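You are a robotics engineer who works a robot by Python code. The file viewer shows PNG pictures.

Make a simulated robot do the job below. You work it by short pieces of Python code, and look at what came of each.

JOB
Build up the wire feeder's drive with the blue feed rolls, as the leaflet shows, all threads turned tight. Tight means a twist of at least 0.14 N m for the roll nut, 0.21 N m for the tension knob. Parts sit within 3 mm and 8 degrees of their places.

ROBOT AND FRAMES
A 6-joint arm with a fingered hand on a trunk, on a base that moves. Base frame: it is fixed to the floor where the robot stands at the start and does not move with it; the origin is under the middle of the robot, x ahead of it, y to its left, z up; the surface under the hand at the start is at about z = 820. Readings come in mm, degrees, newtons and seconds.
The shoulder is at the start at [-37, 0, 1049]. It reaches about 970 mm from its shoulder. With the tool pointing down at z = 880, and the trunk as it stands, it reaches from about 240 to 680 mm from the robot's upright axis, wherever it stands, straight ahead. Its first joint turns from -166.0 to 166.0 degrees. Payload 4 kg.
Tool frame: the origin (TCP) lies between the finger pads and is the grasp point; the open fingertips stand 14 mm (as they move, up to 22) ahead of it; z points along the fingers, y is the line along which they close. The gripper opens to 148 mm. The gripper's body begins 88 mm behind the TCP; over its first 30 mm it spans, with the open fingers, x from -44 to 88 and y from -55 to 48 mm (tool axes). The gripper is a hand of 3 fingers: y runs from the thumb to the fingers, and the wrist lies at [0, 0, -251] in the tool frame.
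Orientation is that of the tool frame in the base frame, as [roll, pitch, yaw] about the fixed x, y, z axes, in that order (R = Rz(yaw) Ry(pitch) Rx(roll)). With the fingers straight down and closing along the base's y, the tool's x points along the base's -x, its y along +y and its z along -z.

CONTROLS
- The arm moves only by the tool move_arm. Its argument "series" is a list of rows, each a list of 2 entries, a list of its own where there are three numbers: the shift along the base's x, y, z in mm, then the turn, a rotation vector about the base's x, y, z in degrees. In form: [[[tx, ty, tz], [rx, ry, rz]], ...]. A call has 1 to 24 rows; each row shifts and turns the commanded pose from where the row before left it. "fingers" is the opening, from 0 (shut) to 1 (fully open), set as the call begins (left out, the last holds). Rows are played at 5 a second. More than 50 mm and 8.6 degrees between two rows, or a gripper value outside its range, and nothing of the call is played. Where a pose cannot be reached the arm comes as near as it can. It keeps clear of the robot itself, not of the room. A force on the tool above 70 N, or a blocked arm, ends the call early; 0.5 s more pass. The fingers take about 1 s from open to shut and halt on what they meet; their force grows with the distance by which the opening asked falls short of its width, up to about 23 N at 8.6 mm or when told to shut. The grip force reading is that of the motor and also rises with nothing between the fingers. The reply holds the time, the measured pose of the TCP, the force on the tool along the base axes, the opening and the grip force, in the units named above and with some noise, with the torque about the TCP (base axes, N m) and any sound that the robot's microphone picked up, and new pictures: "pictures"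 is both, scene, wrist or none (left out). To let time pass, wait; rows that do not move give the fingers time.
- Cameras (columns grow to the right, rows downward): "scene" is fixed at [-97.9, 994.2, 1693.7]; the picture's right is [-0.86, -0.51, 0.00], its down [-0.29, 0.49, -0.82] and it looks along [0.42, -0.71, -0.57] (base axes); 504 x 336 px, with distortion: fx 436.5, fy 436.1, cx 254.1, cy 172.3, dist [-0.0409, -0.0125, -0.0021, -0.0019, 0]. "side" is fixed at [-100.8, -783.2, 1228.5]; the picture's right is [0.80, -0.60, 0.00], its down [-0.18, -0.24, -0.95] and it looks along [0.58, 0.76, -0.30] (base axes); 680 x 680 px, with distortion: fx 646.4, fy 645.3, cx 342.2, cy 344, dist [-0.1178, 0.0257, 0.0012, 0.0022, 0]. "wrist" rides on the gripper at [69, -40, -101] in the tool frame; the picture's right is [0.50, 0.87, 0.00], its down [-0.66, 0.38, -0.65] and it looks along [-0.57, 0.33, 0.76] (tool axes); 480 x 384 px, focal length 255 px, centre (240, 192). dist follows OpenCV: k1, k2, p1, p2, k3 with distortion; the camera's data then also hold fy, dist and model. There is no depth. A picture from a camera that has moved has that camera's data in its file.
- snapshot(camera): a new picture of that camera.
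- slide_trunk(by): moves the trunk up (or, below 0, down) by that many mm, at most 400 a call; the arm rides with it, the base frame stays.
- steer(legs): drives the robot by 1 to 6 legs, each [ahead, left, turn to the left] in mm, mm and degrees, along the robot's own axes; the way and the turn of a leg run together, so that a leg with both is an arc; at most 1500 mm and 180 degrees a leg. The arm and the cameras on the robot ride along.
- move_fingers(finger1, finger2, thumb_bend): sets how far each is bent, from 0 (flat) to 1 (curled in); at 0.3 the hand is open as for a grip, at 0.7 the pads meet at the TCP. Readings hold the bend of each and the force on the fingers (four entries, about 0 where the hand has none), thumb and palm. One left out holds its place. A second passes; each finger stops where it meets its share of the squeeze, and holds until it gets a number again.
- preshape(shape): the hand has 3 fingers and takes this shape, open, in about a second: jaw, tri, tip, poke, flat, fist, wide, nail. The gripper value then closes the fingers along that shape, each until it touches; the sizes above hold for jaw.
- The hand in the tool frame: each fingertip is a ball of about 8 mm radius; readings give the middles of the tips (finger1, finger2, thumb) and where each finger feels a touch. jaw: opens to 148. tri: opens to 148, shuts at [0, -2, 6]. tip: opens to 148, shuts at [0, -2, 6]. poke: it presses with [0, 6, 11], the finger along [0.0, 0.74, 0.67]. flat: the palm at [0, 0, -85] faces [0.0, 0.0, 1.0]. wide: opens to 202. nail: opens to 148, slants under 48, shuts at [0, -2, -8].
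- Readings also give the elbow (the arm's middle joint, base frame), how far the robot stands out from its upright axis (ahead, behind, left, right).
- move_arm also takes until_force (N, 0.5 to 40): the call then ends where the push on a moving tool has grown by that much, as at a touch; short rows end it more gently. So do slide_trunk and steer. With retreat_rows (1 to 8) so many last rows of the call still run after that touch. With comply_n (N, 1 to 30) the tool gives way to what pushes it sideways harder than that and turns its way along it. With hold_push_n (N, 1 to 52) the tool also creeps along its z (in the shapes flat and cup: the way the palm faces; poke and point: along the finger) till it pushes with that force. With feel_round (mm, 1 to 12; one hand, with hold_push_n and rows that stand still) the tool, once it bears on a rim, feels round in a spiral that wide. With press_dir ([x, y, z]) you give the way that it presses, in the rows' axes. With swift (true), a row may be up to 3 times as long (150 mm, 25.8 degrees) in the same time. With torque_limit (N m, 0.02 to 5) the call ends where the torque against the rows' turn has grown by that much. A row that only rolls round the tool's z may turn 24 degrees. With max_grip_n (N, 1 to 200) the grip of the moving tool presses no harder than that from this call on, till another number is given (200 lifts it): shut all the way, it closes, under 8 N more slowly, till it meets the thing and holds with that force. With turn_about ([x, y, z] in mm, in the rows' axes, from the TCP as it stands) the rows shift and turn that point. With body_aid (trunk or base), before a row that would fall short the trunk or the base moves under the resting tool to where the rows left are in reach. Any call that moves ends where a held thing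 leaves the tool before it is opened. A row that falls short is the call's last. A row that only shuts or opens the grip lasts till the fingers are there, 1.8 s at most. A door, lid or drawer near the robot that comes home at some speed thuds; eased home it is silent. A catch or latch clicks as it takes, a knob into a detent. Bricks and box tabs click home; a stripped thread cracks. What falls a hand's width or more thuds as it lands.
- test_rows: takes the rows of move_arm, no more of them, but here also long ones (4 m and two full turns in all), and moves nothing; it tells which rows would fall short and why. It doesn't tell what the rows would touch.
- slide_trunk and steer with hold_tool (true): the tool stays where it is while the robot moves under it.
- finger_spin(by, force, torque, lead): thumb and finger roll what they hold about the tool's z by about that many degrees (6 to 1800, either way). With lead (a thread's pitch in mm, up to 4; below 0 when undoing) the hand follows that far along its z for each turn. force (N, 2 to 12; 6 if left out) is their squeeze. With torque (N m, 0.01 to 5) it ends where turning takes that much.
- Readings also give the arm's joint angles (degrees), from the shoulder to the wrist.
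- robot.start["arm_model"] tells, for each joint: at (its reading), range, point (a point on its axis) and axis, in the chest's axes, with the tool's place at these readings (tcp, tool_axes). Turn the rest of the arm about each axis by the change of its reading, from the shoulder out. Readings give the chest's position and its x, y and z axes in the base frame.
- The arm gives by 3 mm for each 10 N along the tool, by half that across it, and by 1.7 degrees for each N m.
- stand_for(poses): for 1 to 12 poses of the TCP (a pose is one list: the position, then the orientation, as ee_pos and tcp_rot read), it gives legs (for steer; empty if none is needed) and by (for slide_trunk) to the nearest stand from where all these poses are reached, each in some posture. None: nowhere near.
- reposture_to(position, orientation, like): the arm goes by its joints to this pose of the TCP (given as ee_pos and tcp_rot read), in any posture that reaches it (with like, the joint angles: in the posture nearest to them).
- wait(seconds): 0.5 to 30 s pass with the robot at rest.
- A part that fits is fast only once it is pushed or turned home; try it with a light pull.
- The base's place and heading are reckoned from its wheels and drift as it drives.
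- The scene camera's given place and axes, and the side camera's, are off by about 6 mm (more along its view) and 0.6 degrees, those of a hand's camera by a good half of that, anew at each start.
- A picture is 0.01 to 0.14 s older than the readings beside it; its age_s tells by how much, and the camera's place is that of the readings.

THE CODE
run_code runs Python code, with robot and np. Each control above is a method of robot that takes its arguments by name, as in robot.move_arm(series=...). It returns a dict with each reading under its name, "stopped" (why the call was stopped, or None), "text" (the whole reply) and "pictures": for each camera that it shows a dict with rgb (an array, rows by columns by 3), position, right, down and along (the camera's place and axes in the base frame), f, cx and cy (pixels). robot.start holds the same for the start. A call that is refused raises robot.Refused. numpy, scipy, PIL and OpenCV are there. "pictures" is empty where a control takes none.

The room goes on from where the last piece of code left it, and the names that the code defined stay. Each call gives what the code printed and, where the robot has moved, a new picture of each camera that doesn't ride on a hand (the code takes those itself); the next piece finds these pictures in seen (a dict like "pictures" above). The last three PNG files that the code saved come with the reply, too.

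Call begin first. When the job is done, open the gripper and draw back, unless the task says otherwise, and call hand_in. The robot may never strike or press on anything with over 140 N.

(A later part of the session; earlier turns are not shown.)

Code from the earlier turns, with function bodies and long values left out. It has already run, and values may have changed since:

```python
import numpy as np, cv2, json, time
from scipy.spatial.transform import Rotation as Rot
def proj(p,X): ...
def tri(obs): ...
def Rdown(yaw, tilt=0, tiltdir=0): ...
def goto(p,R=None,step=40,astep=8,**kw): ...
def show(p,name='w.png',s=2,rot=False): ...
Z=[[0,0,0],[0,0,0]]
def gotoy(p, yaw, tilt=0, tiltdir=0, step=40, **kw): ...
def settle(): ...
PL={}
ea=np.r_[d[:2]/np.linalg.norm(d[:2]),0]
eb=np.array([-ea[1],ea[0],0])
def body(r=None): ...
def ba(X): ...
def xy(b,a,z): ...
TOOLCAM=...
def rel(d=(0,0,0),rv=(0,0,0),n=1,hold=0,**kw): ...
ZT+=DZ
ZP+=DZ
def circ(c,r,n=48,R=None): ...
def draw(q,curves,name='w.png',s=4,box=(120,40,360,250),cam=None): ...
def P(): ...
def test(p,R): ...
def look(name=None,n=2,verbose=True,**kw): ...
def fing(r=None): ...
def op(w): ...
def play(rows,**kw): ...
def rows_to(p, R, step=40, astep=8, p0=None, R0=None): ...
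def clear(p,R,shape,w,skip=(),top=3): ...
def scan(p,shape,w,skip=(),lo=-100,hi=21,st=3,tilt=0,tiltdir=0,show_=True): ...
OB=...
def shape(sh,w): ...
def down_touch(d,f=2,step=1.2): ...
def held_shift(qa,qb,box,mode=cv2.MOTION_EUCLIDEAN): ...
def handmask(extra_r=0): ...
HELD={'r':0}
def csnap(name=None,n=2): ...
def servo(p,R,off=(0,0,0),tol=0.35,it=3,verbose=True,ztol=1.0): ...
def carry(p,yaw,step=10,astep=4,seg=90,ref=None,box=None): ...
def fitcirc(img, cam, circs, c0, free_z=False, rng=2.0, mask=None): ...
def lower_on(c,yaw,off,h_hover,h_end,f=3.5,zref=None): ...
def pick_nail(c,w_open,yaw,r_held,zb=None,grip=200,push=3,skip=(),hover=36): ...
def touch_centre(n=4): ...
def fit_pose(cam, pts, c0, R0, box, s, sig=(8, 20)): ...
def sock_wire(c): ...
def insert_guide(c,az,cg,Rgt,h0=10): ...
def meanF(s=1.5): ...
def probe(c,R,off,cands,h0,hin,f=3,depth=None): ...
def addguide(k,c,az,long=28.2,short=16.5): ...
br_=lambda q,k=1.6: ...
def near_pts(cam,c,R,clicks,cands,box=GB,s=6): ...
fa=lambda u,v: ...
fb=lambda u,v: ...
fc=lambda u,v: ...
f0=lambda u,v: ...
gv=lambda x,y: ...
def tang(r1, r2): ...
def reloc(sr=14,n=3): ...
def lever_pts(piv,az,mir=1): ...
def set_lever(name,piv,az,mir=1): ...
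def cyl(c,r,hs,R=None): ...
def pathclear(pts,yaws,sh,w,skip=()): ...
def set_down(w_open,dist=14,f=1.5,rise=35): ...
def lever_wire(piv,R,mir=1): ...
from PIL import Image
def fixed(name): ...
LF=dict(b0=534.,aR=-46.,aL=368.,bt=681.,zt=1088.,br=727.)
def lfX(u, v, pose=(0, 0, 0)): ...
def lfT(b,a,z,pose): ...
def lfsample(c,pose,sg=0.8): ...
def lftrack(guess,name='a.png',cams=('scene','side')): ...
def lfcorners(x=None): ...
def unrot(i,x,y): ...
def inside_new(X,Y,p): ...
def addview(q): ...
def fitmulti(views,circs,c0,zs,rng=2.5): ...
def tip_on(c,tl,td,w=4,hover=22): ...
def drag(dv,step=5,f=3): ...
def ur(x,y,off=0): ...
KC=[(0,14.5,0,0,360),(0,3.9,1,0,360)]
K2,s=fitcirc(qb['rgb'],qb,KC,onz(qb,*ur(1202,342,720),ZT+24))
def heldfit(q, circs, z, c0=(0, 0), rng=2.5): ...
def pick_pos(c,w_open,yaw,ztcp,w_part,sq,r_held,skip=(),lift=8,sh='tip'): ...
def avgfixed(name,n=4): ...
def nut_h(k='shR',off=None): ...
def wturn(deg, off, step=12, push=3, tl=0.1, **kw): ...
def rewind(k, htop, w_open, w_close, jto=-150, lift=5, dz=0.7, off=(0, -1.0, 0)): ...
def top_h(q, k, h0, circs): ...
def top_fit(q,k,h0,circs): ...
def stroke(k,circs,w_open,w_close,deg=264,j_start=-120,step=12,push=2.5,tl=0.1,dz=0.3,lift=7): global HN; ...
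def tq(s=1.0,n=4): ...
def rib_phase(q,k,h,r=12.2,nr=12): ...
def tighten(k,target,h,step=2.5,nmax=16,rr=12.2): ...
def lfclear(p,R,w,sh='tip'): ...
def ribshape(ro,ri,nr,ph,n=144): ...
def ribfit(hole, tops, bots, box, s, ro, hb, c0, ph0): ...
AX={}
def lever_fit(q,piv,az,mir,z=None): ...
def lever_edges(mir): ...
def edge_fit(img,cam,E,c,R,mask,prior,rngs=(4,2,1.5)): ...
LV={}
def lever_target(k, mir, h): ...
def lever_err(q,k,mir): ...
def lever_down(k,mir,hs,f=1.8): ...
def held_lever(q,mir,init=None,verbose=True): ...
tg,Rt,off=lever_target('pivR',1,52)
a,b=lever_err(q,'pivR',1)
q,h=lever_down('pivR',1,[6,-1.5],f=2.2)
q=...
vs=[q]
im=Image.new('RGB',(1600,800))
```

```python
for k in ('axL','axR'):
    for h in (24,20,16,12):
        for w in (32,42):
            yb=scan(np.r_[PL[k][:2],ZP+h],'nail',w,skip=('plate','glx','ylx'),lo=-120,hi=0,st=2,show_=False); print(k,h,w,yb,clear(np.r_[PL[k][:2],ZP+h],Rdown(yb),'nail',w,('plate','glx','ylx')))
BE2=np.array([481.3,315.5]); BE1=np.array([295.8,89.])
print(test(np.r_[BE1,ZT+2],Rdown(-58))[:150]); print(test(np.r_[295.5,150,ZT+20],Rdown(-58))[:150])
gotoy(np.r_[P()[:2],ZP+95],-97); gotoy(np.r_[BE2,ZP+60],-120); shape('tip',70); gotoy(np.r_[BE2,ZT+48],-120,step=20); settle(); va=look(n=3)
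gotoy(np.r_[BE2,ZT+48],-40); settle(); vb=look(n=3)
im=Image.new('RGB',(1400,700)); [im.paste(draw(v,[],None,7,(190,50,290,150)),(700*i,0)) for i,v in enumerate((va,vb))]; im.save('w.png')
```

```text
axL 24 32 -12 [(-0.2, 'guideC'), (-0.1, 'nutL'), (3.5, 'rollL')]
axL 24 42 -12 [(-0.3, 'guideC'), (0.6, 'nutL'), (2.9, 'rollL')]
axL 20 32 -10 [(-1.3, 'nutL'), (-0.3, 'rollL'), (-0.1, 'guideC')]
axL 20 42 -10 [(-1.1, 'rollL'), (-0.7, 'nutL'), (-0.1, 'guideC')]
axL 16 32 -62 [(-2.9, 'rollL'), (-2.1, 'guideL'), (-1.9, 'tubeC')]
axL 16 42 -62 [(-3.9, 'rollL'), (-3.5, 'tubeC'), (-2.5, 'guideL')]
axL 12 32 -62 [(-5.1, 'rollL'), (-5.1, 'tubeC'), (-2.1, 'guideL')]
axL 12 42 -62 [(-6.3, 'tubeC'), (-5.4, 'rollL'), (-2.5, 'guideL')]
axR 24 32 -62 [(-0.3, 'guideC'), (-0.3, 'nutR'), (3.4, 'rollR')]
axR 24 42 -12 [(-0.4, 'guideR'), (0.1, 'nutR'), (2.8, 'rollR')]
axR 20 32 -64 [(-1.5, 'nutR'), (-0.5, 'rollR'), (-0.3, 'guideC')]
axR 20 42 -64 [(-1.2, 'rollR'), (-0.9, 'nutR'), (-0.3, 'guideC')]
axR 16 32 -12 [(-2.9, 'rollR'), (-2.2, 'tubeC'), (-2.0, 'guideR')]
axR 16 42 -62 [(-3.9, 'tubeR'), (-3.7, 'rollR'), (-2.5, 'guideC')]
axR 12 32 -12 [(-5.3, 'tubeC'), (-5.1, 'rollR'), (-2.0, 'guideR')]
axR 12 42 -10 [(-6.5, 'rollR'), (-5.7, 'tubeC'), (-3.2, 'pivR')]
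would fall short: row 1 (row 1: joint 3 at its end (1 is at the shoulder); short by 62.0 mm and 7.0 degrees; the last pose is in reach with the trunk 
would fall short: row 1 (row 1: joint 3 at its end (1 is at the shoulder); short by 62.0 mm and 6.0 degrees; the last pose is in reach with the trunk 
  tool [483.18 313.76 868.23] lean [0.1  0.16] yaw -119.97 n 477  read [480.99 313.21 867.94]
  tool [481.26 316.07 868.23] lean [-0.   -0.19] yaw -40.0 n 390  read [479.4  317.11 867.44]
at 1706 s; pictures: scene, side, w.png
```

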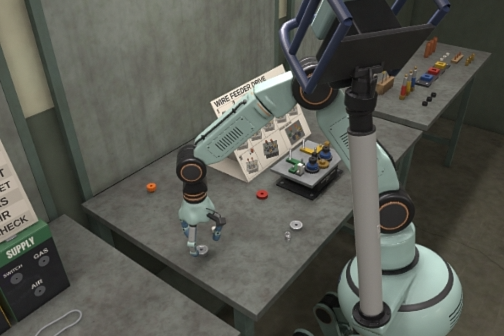

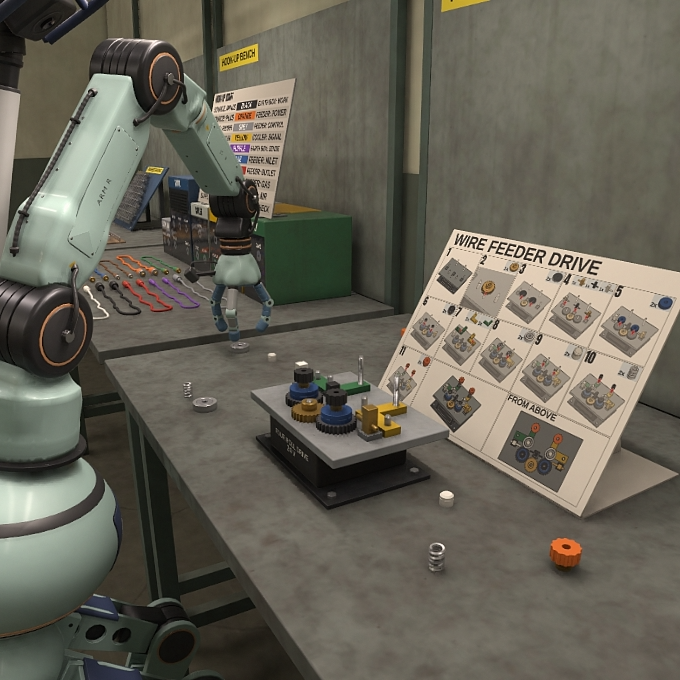

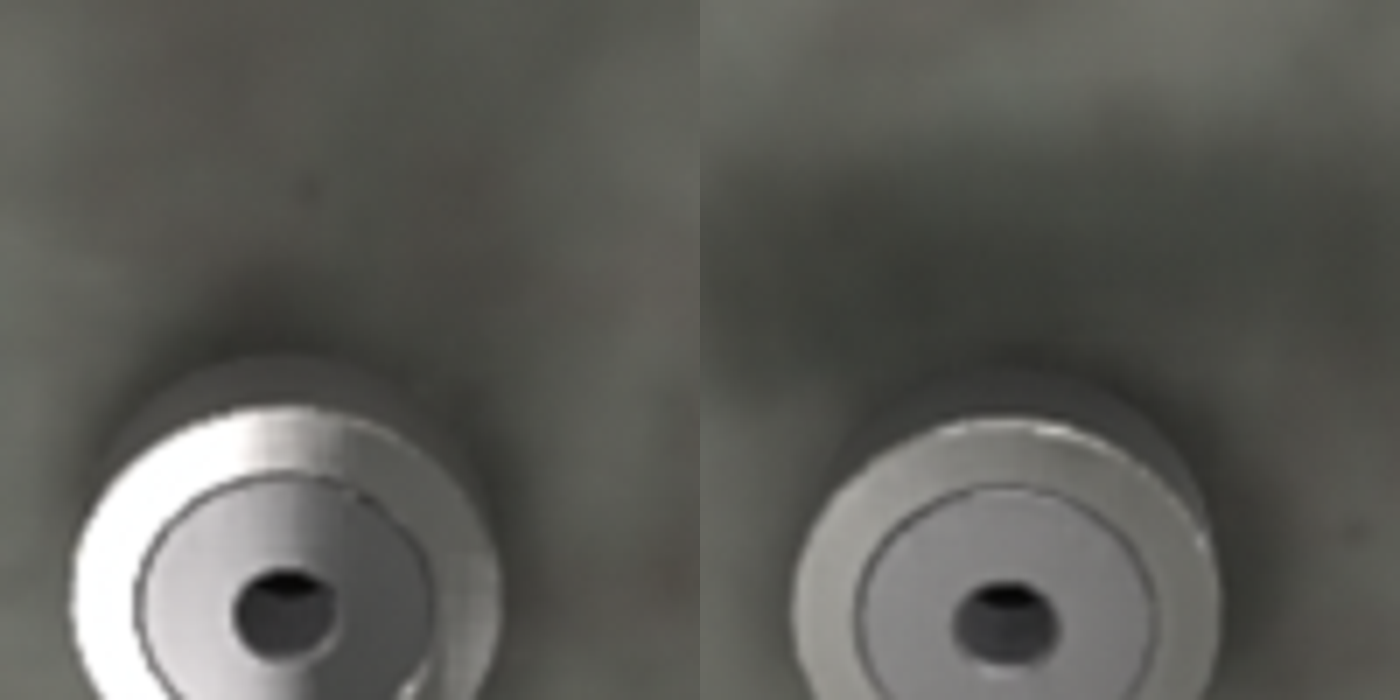

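```python
BC=[(0,19.0,0,0,360),(0,4.7,1,0,360)]
out=fitmulti([va,vb],BC,np.r_[BE2,0],[10,10.5,11,11.5,12],rng=2.5)
o=min(out,key=lambda o:o[2].sum()); HB_=o[0]; BE2=o[1]; print(HB_,BE2)
zc=pick_nail(BE2,52,-12,20,skip=('bear2',)); print(zc); OB.pop('bear2')
q=look(); print(touch_centre())
zt=-(HB_-zc); c,s=heldfit(q,BC[1:],zt); c2,s2=heldfit(q,BC[:1],zt); print(c,s,c2,s2)
draw(q,[circ(c,4.7),circ(c,19),circ(c+[0,0,HB_],19)],'w.png',5,(160,90,320,240),cam=TOOLCAM)
```

```text
10 [438.4 372.1] [0.5  0.35] 1.59
    10.5 [438.24 372.18] [0.35 0.25] 1.6
    11 [438.11 372.37] [0.25 0.15] 1.6
    11.5 [437.94 372.55] [0.1  0.05] 1.6
    12 [437.78 372.63] [0.05 0.05] 1.6
12 [480.55 315.55]
clear [(29.6, 'cap2'), (166.5, 'spring1'), (209.1, 'bear1')]
  servo err [-0.19  0.71 -0.68] rot [0.06 0.11 0.19] iters 2 n 296 med 0.26
  servo err [-0.06 -0.46  0.52] rot [ 0.27 -0.12 -0.15] iters 1 n 148 med 0.39
STOPPED stopped in row 9: the force on the tool changed by as much as was asked; the commanded pose now lies on the row's line, as far along as the tool got
touch at 2.277564176476858
STOPPED stopped in row 4: the force on the tool changed by as much as was asked; the commanded pose now lies on the row's line, as far along as the tool got
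  width 33.4 grip 22.8 ff [19.6, 17.3, 0.0, 0.0, 19.9, 0.0] tips [[20.5, 11.2, -9.3], [-19.0, 12.3, -9.7], [-0.2, -24.2, -9.5]] touch [[16.7, 7.5, -6.5], [-13.7, 11.2, -6.8], [-1.1, -18.9, -6.4]] F [-0.05, 0.25, 2.16] T [-0.08, 0.08, -0.01]
  tool [480.31 315.5  818.31] lean [-0.15 -0.54] yaw -11.95 n 96  read [478.59 315.91 818.94]
  width 32.7 grip 23.2 ff [17.4, 17.2, 0.0, 0.0, 17.7, 0.0] tips [[21.5, 10.7, -9.1], [-20.6, 11.8, -9.3], [-0.2, -24.2, -9.5]] touch [[17.3, 7.3, -5.6], [-15.3, 10.4, -6.8], [-1.3, -19.2, -6.8]] F [-0.1, -0.18, -0.95] T [-0.03, 0.02, 0.03]
-2.1584517196016577
  tool [480.05 315.29 824.7 ] lean [-0.11 -0.34] yaw -11.87 n 124  read [478.59 315.71 824.04]
(array([ 0.07, -0.75]), 18.23249313880059, array([-6.25, -8.  , -6.85]))
[  0.7   -0.5  -14.16] 0.40502623 [  0.7   -1.   -14.16] 0.39032885
at 1726 s; pictures: scene, side, w.png
```

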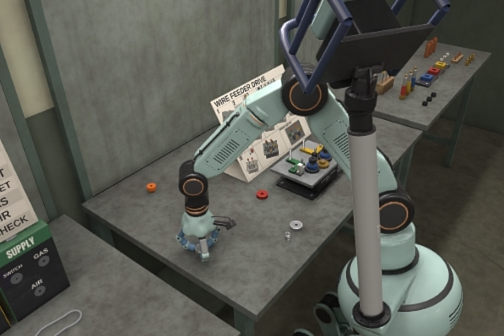

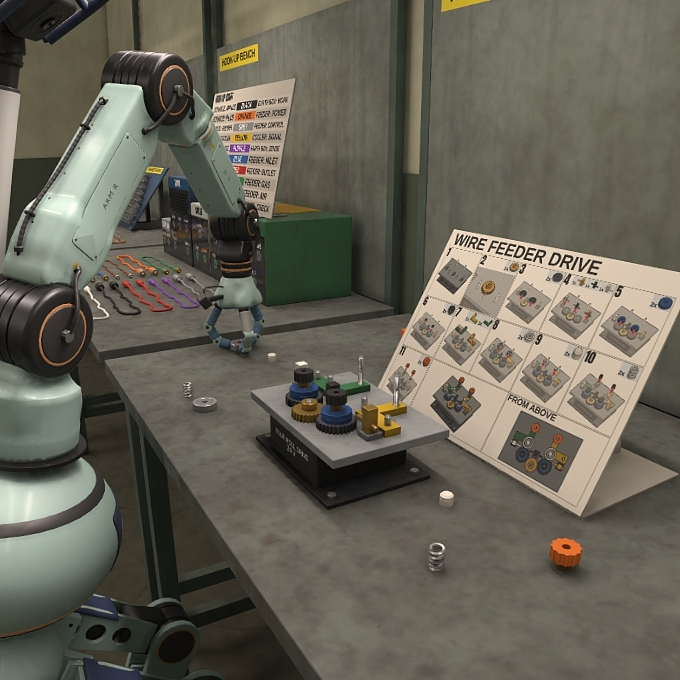

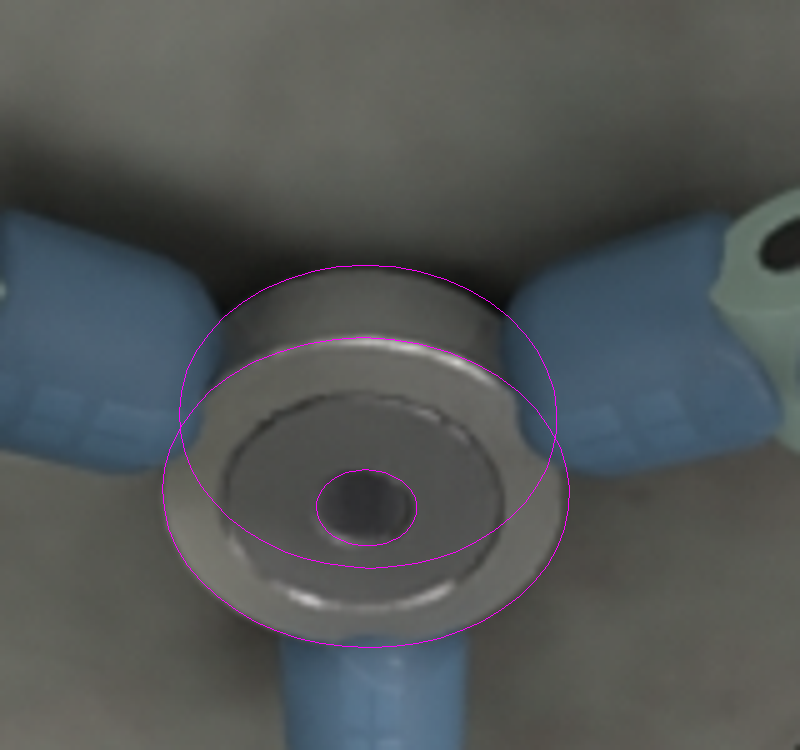

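```python
rel((0,0,16),n=3); z=P()[2]
pts=[P(),xy(395,250,z),xy(395,110,z),xy(395,100,ZP+54),np.r_[PL['axL'][:2],ZP+54]]
print(pathclear(pts,[-12]*5,'nail',33))
for p in pts[1:]: carry(p,-12)
q=look(); c,s=heldfit(q,BC[1:],-13.6); c2,s2=heldfit(q,BC[:1],-13.6); tc=touch_centre(6); print(c,s,c2,s2,tc)
off=np.r_[(c2[:2]+tc[0])/2,-2.0]; print(off)
q,h=lower_on(PL['axL'],-12,off,35,23,f=2.5)
draw(q,[circ(c2,4.7),circ(c2,19)],'w.png',4,(130,40,350,240),cam=TOOLCAM)
```

```text
(12.9, 'nutL')
   at [451. 258. 841.] w 32.1 ff 17.7 18.6 18.5
   at [423. 200. 841.] w 32.1 ff 17.6 18.6 18.5
   at [415. 129. 841.] w 32.3 ff 18.6 17.8 19.2
   at [405.  60. 841.] w 32.3 ff 18.0 18.2 19.7
   at [405.  56. 893.] w 32.3 ff 17.9 18.2 19.7
   at [405.  50. 945.] w 32.3 ff 17.9 18.3 19.6
   at [393. -39. 945.] w 32.3 ff 17.8 18.3 19.6
   at [ 382. -125.  944.] w 32.3 ff 16.5 19.7 19.6
  tool [ 383.1  -125.04  943.83] lean [-0.25  0.14] yaw -12.19 n 133  read [ 382.26 -124.86  943.04]
[ -0.2  -0.7 -13.6] 0.59659827 [ -0.5  -0.7 -13.6] 0.2801985 (array([ 0.13, -0.7 ]), 18.371071328329496, array([-6.77, -9.13, -6.83]))
[-0.19 -0.7  -2.  ]
  servo err [ 0.06 -0.12 -0.88] rot [-0.33  0.16  0.14] iters 3 n 111 med 0.15
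  width 32.1 grip 23.0 ff [18.2, 18.7, 0.0, 0.0, 19.1, 0.1] tips [[20.5, 10.7, -8.7], [-20.0, 10.7, -9.0], [-0.2, -24.2, -9.5]] touch [[17.7, 7.3, -7.1], [-15.8, 8.6, -9.2], [-0.7, -18.8, -7.9]] F [-0.17, 0.26, -0.66] T [0.0, -0.02, 0.0]
  tool [ 381.85 -124.78  912.03] lean [0.16 0.36] yaw -12.15 n 177  read [ 380.26 -123.56  911.54]
bottom height 23.35 xy err [-0.07 -0.18]
at 1753 s; pictures: scene, side, w.png
```

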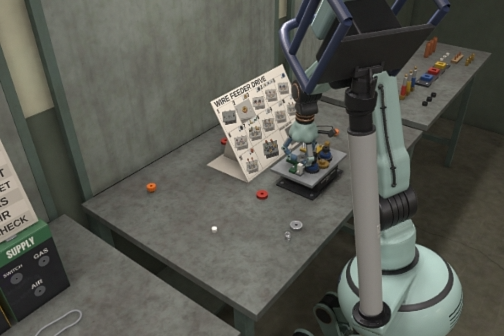

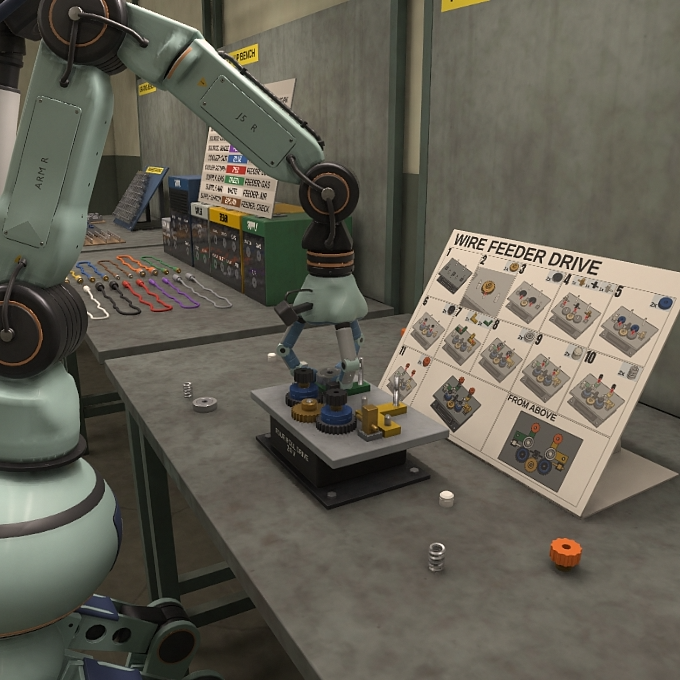

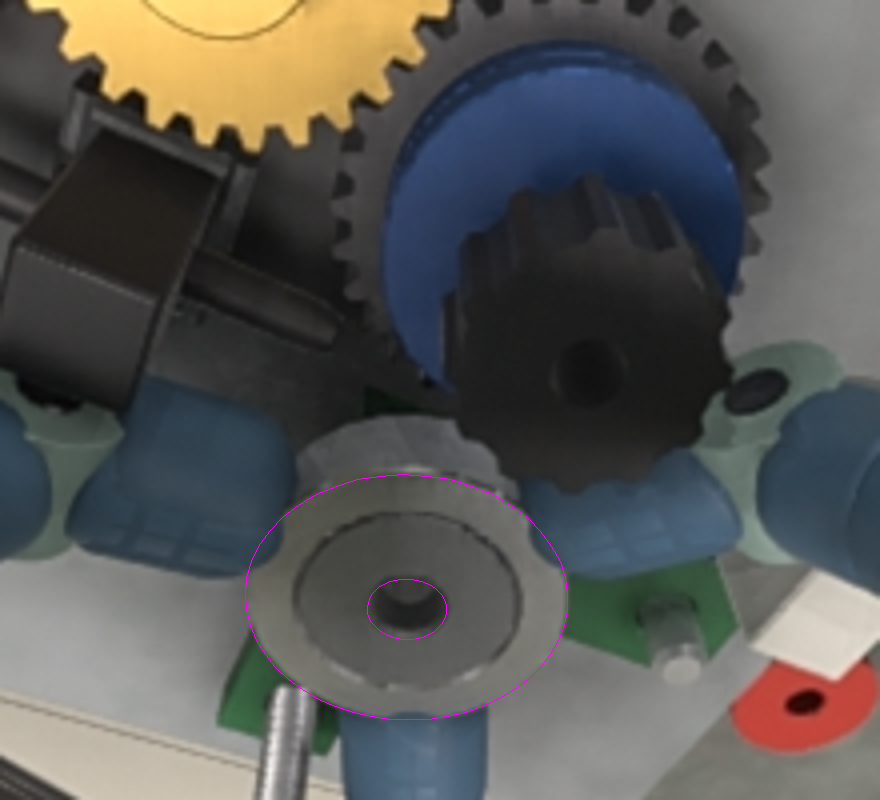

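```python
r=down_touch(3,2,step=0.7)
if r['stopped']: rel((0,0,1),n=1)
play([Z]*6,fingers=op(42)); fing(); HELD['r']=0
r=rel((0,0,24),n=12,until_force=3); rel((0,0,18),n=3); play([Z]*3,fingers=op(70)); q=look(n=3)
print(top_fit(q,'axL',21.5,[(0,19,0,0,360),(0,13,0,0,360)]))
draw(q,cyl(np.r_[PL['axL'][:2],ZP],19,[9.8,21.5]),'w.png',5,(150,60,330,220))
```

```text
width 41.1 grip 0.1 ff [0.9, 0.1, 0.0, 0.1, 0.1, 0.0] tips [[24.2, 12.6, -8.1], [-23.7, 13.5, -9.2], [-0.1, -28.4, -8.8]] touch [[30.1, 11.1, -2.1], None, None] F [0.27, 0.14, 0.0] T [0.02, 0.01, -0.02]
  tool [ 381.45 -124.2   950.54] lean [0.2  0.34] yaw -12.18 n 172  read [ 379.86 -123.46  950.64]
(21.13, 0.37, 1.08)
at 1762 s; pictures: scene, side, w.png
```

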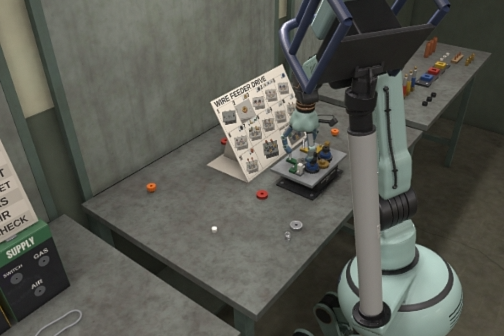

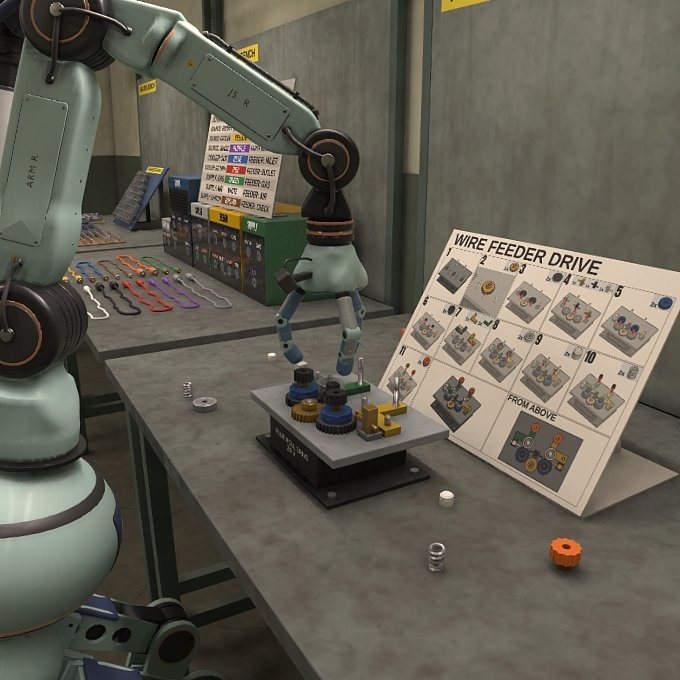

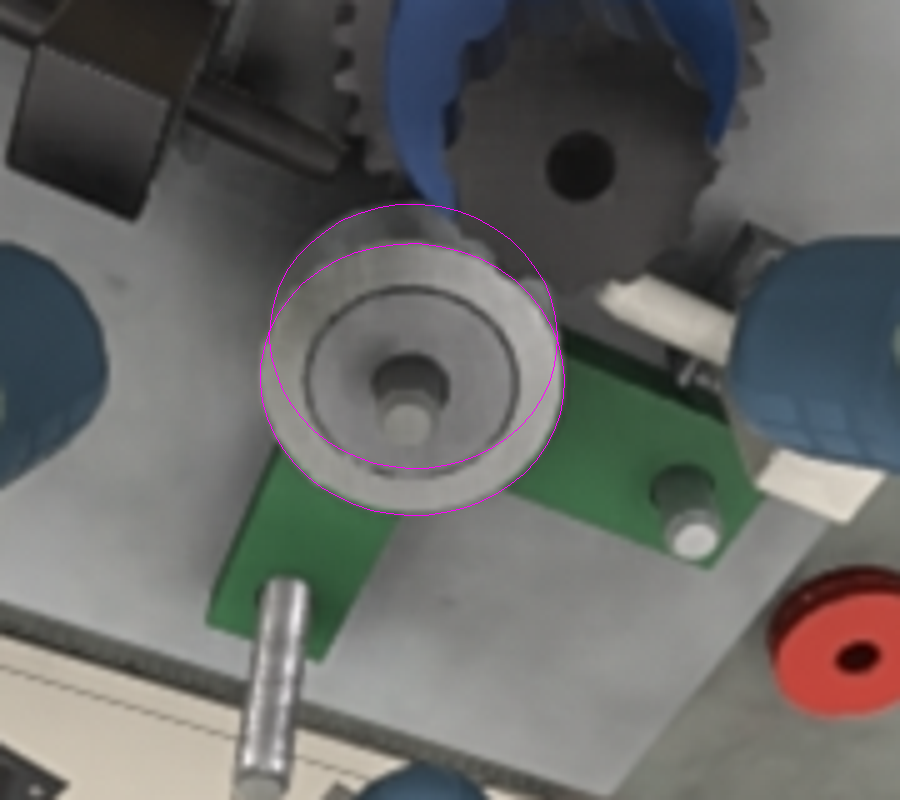

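```python
OB['bearL']=('c',PL['axL'],19,ZP+9.8,ZP+21.3)
gotoy(np.r_[P()[:2],ZP+95],-20); gotoy(xy(480,200,ZP+50),-40)
print(test(np.r_[BE1,ZT-3],Rdown(-62))[:500]); print(test(np.r_[295.5,150,ZT+20],Rdown(-58))[:500])
tdk=np.degrees(np.arctan2(*(K2-np.array([55,80,0]))[[1,0]]))
for tl in (0,4,6,8,10): print(tl,test(np.r_[K2[:2],ZT+23],Rdown(tdk-90,tl,tdk))[:330].replace('\n',' '),'|',test(np.r_[K2[:2],ZT+50],Rdown(tdk-90,tl,tdk))[:30].replace('\n',' '))
```

```text
would fall short: row 1 (row 1: joint 3 at its end (1 is at the shoulder); short by 30.0 mm and 3.0 degrees; the last pose is in reach with the trunk moved by -100.0 mm; with body_aid the robot looks for a place from which the rows are in reach)
fingertips at the last pose, as now bent (base frame): [[299.0, 132.0, 812.0], [333.0, 66.0, 813.0], [259.0, 69.0, 812.0]]
would fall short: row 1 (row 1: joint 3 at its end (1 is at the shoulder); short by 13.0 mm and 1.0 degrees; the last pose is in reach with the trunk moved by -50.0 mm; with body_aid the robot looks for a place from which the rows are in reach)
fingertips at the last pose, as now bent (base frame): [[296.0, 193.0, 835.0], [334.0, 130.0, 836.0], [260.0, 127.0, 835.0]]
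0 would fall short: row 1 (row 1: the arm is stretched; short by 31.0 mm and 4.0 degrees; no clear posture reaches the last pose from here; it does with the base 100.0 mm ahead and 0.0 to the left; it does with the tool turned by [24.0, -19.0, 0.0] degrees about the base axes; with body_aid the robot looks for a place from which t | would fall short: row 1 (row 1
4 would fall short: row 1 (row 1: the arm is stretched; short by 13.0 mm and 2.0 degrees; the last pose is in reach with the trunk moved by 100.0 mm; with body_aid the robot looks for a place from which the rows are in reach) fingertips at the last pose, as now bent (base frame): [[815.0, 205.0, 840.0], [822.0, 131.0, 841.0], [755 | would fall short: row 1 (row 1
6 every row is in reach fingertips at the last pose, as now bent (base frame): [[815.0, 205.0, 840.0], [822.0, 131.0, 841.0], [755.0, 161.0, 833.0]] | would fall short: row 1 (row 1
8 every row is in reach fingertips at the last pose, as now bent (base frame): [[815.0, 205.0, 841.0], [822.0, 131.0, 842.0], [755.0, 161.0, 832.0]] | every row is in reach fingerti
10 every row is in reach fingertips at the last pose, as now bent (base frame): [[815.0, 205.0, 842.0], [822.0, 131.0, 843.0], [756.0, 161.0, 831.0]] | every row is in reach fingerti
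at 1765 s; pictures: scene, side
```

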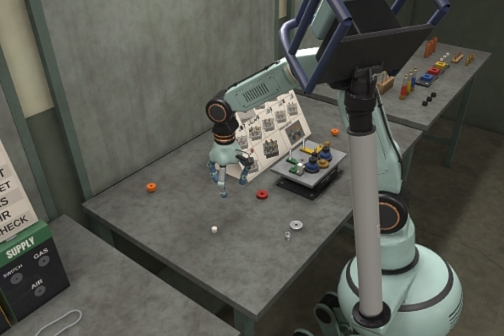

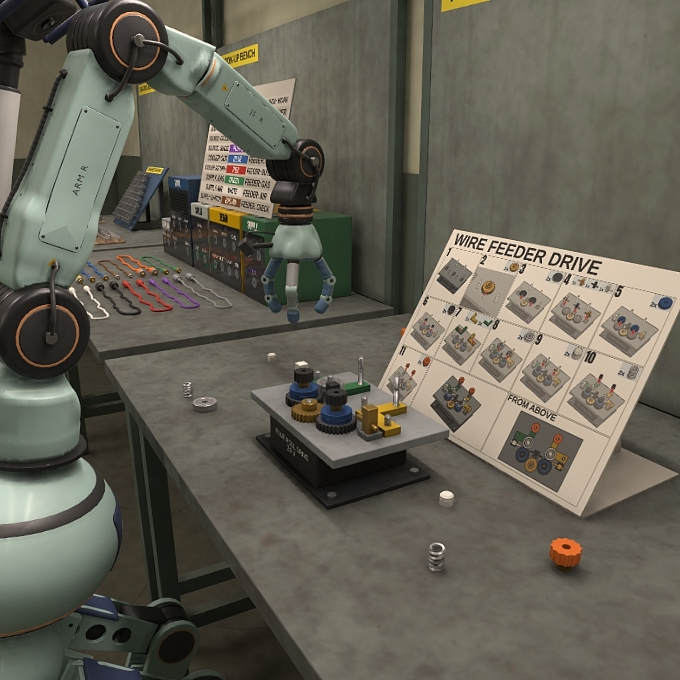

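```python
RK=Rdown(tdk-30,8,tdk); offK=np.array([0,0,5.5]); shape('tip',48)
gotoy(xy(700,250,ZT+80),tdk-30,8,tdk); goto(np.r_[K2[:2],ZT+42]-RK.apply(offK),RK,step=12); q=servo(np.r_[K2[:2],ZT+42],RK,off=offK,it=2,tol=0.5)
K2,s=fitcirc(q['rgb'],q,KC,K2,mask=q['mask']); print(ba(K2),s)
rel((0,0,-25),n=9,until_force=3); q=servo(np.r_[K2[:2],ZT+17],RK,off=offK,it=2,tol=0.5)
play([Z]*8,fingers=0.0,max_grip_n=8); fing(); HELD['r']=16; qa=look()
rel((0,0,4),n=2,hold=1); fing(); ref=csnap(n=1); box=(205,150,270,205)
tgt=xy(430,175,0); p0=P(); d=tgt-np.r_[K2[:2],0]
for i in range(5):
    r=play(rows_to(p0+d*(i+1)/5,RK,7)); print(ba(P()),r['finger forces'],end=''); held_shift(ref,csnap(n=1),box)
qb=look()
im=Image.new('RGB',(1400,700)); [im.paste(draw(v,[],None,5,(170,100,310,240)),(700*i,0)) for i,v in enumerate((qa,qb))]; im.save('w.png')
```

```text
servo err [-0.14 -0.74 -0.43] rot [ 0.29  0.34 -0.01] iters 2 n 131 med 0.55
[769.24 261.79 844.47] 1.3862484
  servo err [-0.13 -0.33  0.33] rot [ 0.18  0.37 -0.01] iters 0 n 84 med 0.74
  width 27.6 grip 8.0 ff [6.7, 6.6, 0.0, 0.0, 7.2, 0.0] tips [[18.5, 9.8, 5.7], [-18.0, 9.8, 4.3], [0.0, -19.6, 4.9]] touch [[13.1, 8.8, 5.7], [-12.9, 6.5, 3.9], [1.1, -12.6, 4.8]] F [-0.02, -0.17, 0.1] T [-0.01, 0.03, 0.0]
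  tool [795.26 164.48 842.4 ] lean [8.23 0.74] yaw -23.19 n 84  read [794.84 166.07 841.74]
  width 27.6 grip 7.9 ff [6.8, 6.6, 0.0, 0.0, 7.2, 0.1] tips [[19.0, 11.2, 5.4], [-18.0, 9.8, 4.3], [0.0, -19.6, 4.9]] touch [[12.9, 9.3, 6.1], [-12.2, 7.6, 4.3], [0.6, -12.8, 4.7]] F [-0.5, 0.6, -0.4] T [0.01, 0.01, -0.01]
[700.17 245.07 846.45] [6.5, 6.1, 0.0, 0.0, 6.2, 0.1]  held shift px [ 0.43 -0.26] rot -0.3 cc 0.972
[632.65 226.93 846.35] [6.3, 6.4, 0.0, 0.0, 6.4, 0.1]  held shift px [0.26 0.03] rot 0.8 cc 0.957
[564.64 210.26 846.3 ] [6.6, 6.2, 0.1, 0.1, 6.6, 0.1]  held shift px [ 0.08 -0.01] rot 0.5 cc 0.945
[497.35 192.25 846.35] [6.4, 6.2, 0.0, 0.1, 6.6, 0.0]  held shift px [ 0.09 -0.01] rot 0.7 cc 0.935
[429.24 174.   847.1 ] [6.4, 6.8, 0.0, 0.0, 6.8, 0.0]  held shift px [-0.25 -0.3 ] rot 1.0 cc 0.919
  tool [449.18 119.17 846.79] lean [7.65 0.63] yaw -23.2 n 288  read [447.33 118.49 847.74]
at 1793 s; pictures: scene, side, w.png
```

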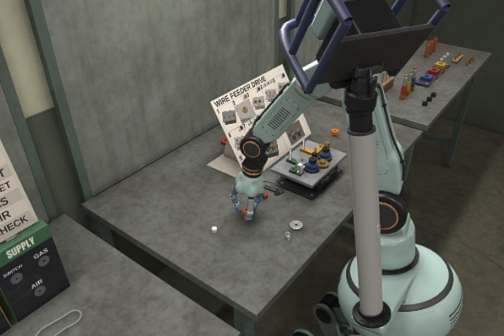

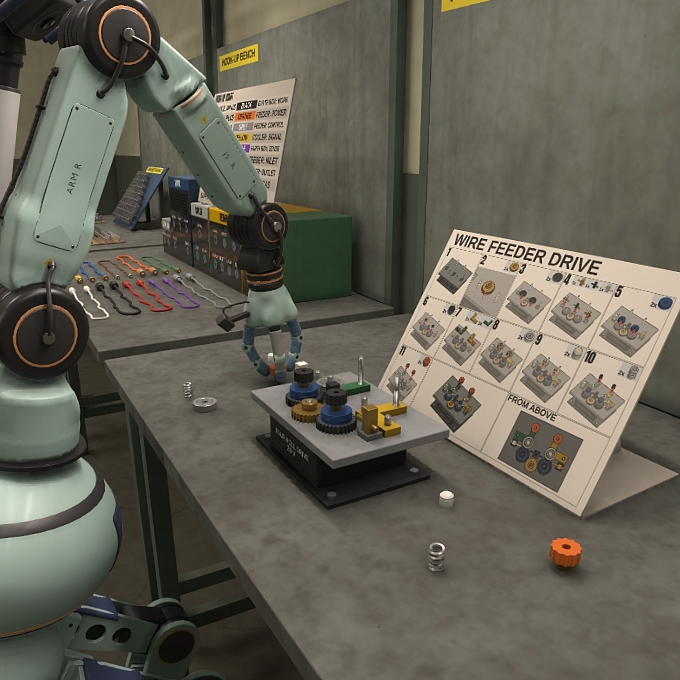

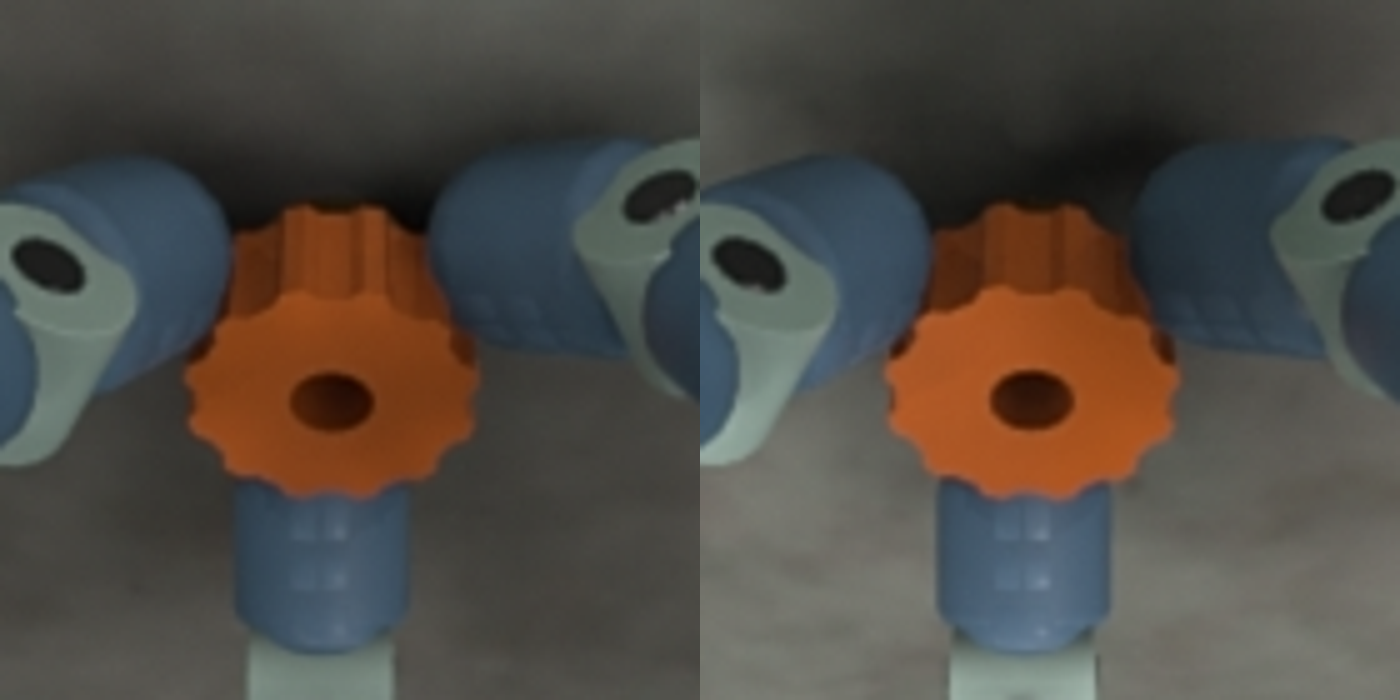

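```python
q=set_down(48,dist=8); play([Z],max_grip_n=200); q=look()
K2,s=fitcirc(q['rgb'],q,KC,np.r_[tgt[:2],ZT+24],rng=4,mask=q['mask']); print(ba(K2),s); OB['knob2']=('c',K2,15.5,ZT,ZT+24)
gotoy(xy(430,175,1010),-37.1); x=lftrack(LF['pose'])
for td_,tl in ((-7.1,30),(-7.1,36),(-20,32),(-25,36)):
    print(td_,tl,test(xy(632,-490,961),Rdown(-67.1,tl,td_))[:140].replace('\n',' '))
```

```text
STOPPED stopped in row 9: the force on the tool changed by as much as was asked; the commanded pose now lies on the row's line, as far along as the tool got
  tool [449.63 119.45 841.47] lean [7.61 0.67] yaw -23.17 n 227  read [448.44 121.08 840.94]
  tool [449.22 119.37 876.61] lean [7.64 0.62] yaw -23.19 n 587  read [448.04 120.88 877.04]
[432.43 175.71 844.47] 1.514549
leaflet db,da,rot [   3.9 -342.6    1.3] cost 87.1 corners FR,FL,RL,RR [(547.0, -390.0), (537.0, 30.0), (726.0, 34.0), (736.0, -386.0)]
-7.1 30 would fall short: row 1 (row 1: the arm is stretched; short by 51.0 mm and 3.0 degrees; no clear posture reaches the last pose from here; it
-7.1 36 would fall short: row 1 (row 1: the arm is stretched; short by 30.0 mm and 2.0 degrees; the last pose is in reach with the trunk moved by 10
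-20 32 would fall short: row 1 (row 1: the arm is stretched; short by 16.0 mm and 1.0 degrees; the last pose is in reach with the trunk moved by 50
-25 36 every row is in reach fingertips at the last pose, as now bent (base frame): [[577.0, -533.0, 950.0], [592.0, -581.0, 975.0], [547.0, -579.0
at 1801 s; pictures: scene, side, a.png, b.png
```

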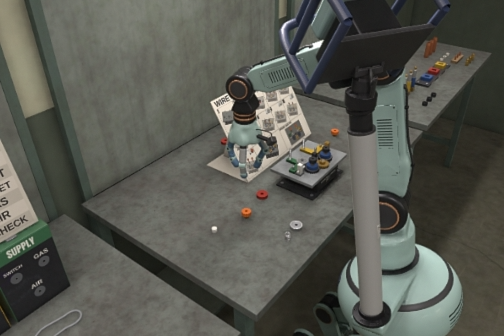

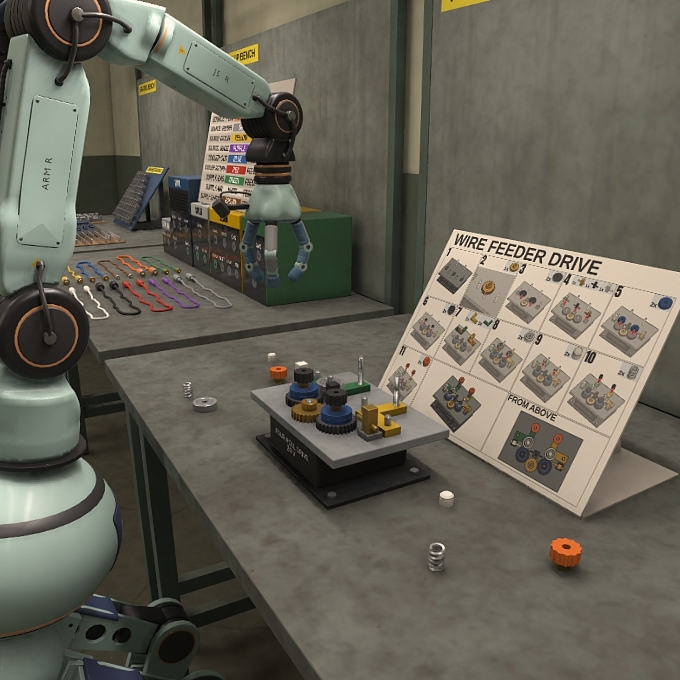

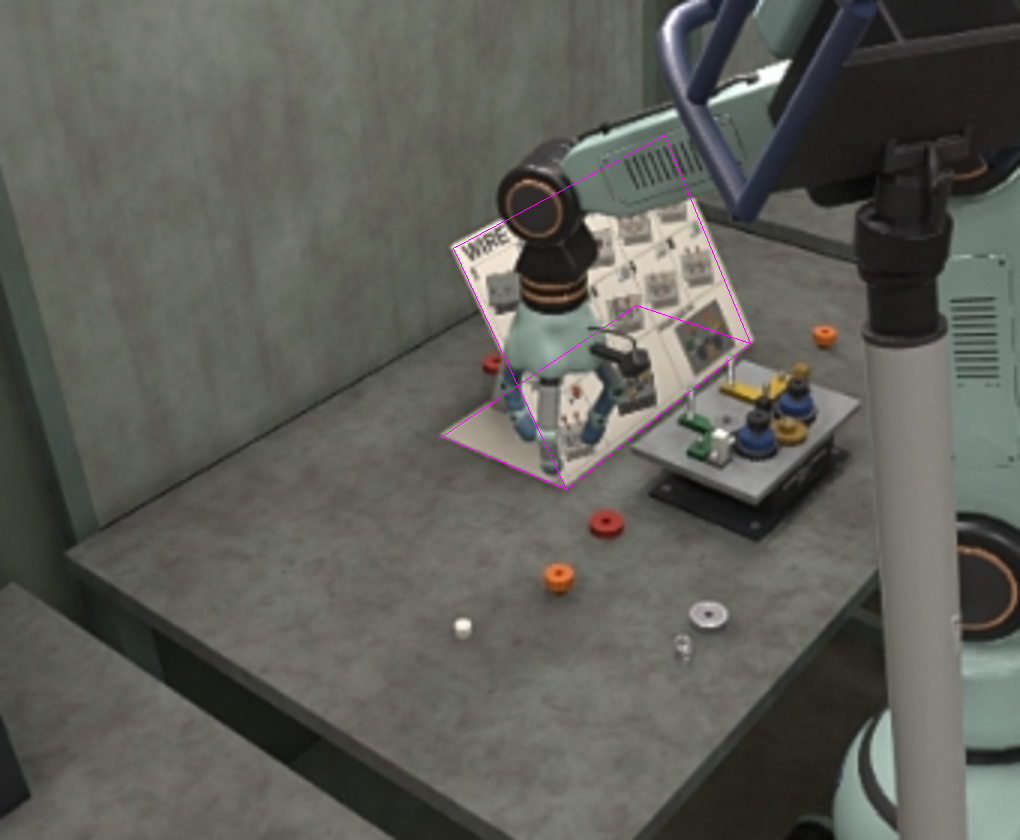

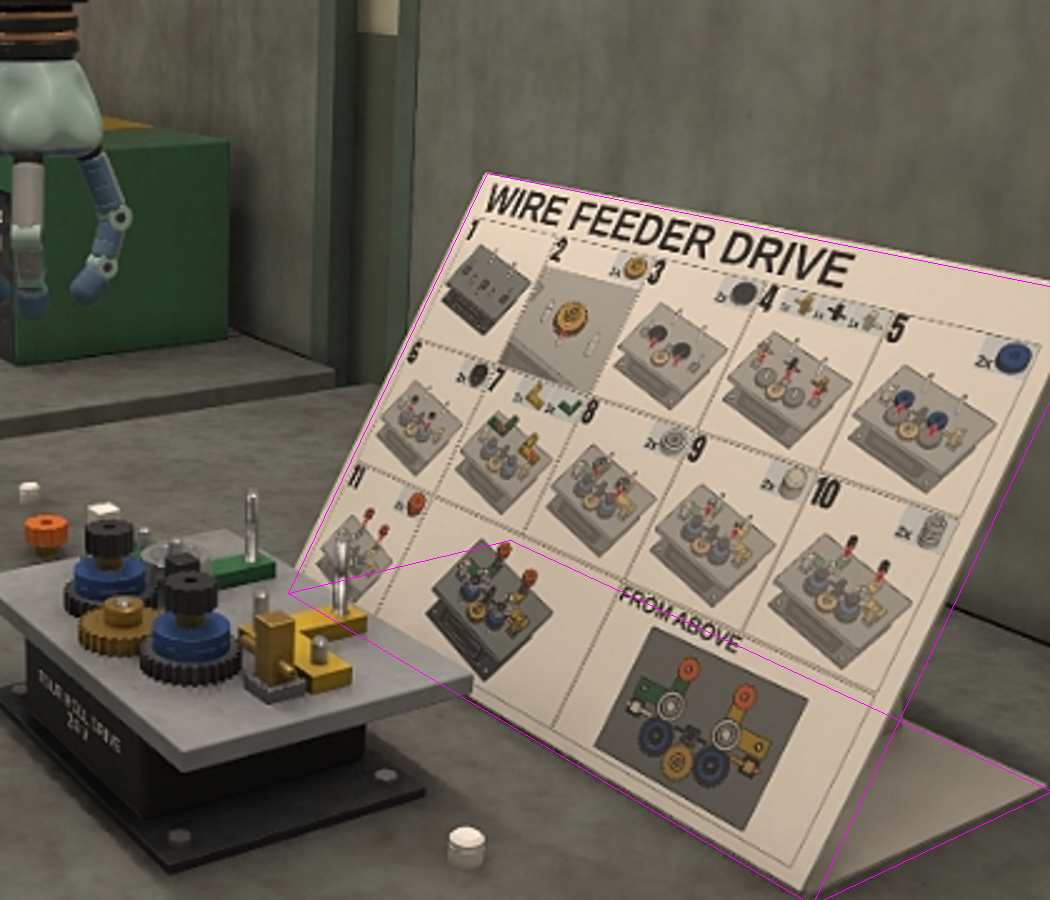

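```python
RL2=Rdown(-67.1,36,-25); shape('tip',130); ft=np.array([63.8,36.9,-7.])
v_=(966-ZT-2)/(LF['zt']-ZT-2); edge=lfX(np.array([0.]),np.array([v_]),LF['pose'])[0]+eb*2; print(ba(edge))
pc=edge+ea*9-RL2.apply(ft); ps=pc+ea*20; print(ba(pc),ba(ps),lfclear(pc,RL2,130),lfclear(ps,RL2,130)); print(test(ps,RL2)[:100])
pre=ps-eb*90+[0,0,40]; print(test(pre,RL2)[:40],lfclear(pre,RL2,130))
gotoy(xy(400,-150,1030),-55); gotoy(xy(420,-440,1020),-67.1); gotoy(pre,-67.1,36,-25); goto(ps,RL2,step=20); body()
show(look(),'w.png',2)
for k in range(3):
    r=rel(-ea*25,n=6,until_force=5); print(ba(P()),r['stopped'],r.get('touch'),r['finger forces'])
    if r['stopped']: break
x=lftrack(LF['pose']+[0,55,0])
```

```text
[ 630.14 -388.54  966.  ]
[ 629.91 -471.18  973.62] [ 629.91 -491.18  973.62] -3.2 14.5
every row is in reach
fingertips at the last pose, as now bent (base frame): [[583.0, -495.0, 955.0]
every row is in reach
fingertips at the  82.5
{'ee_pos': [568.2, -563.7, 973.0], 'joint angles': [53.1, 55.0, 0.0, 28.6, 31.5, 60.1, -88.3], 'trunk travel left (down, up)': [-149.0, 167.0], 'robot x, y, heading': [91.5, 70.3, -6.5], 'stands out': [614.0, 316.0, 353.0, 633.0], 'chest position': [24.6, 84.5, 1005.8], 'chest axes': [[0.974, -0.1128, -0.1964], [0.1151, 0.9934, 0.0001], [0.1951, -0.0226, 0.9805]]} None
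  tool [ 565.88 -564.81  974.38] lean [ 30.65 -14.7 ] yaw -61.19 n 97  read [ 564.93 -564.39  973.04]
[ 631.4  -465.2   974.26] None [[72.9, 41.8, -18.5], None, None] [0.6, 0.1, 0.0, 0.1, 0.0, 0.0]
[ 631.56 -441.04  973.9 ] None [[72.3, 42.1, -18.5], None, None] [0.6, 0.0, 0.0, 0.0, 0.0, 0.1]
[ 631.52 -416.03  974.12] None None [0.2, 0.0, 0.1, 0.1, 0.0, 0.1]
leaflet db,da,rot [   3.9 -287.7    1.2] cost 57.7 corners FR,FL,RL,RR [(546.0, -335.0), (538.0, 85.0), (727.0, 88.0), (735.0, -331.0)]
at 1816 s; pictures: scene, side, w.png, a.png, b.png
```

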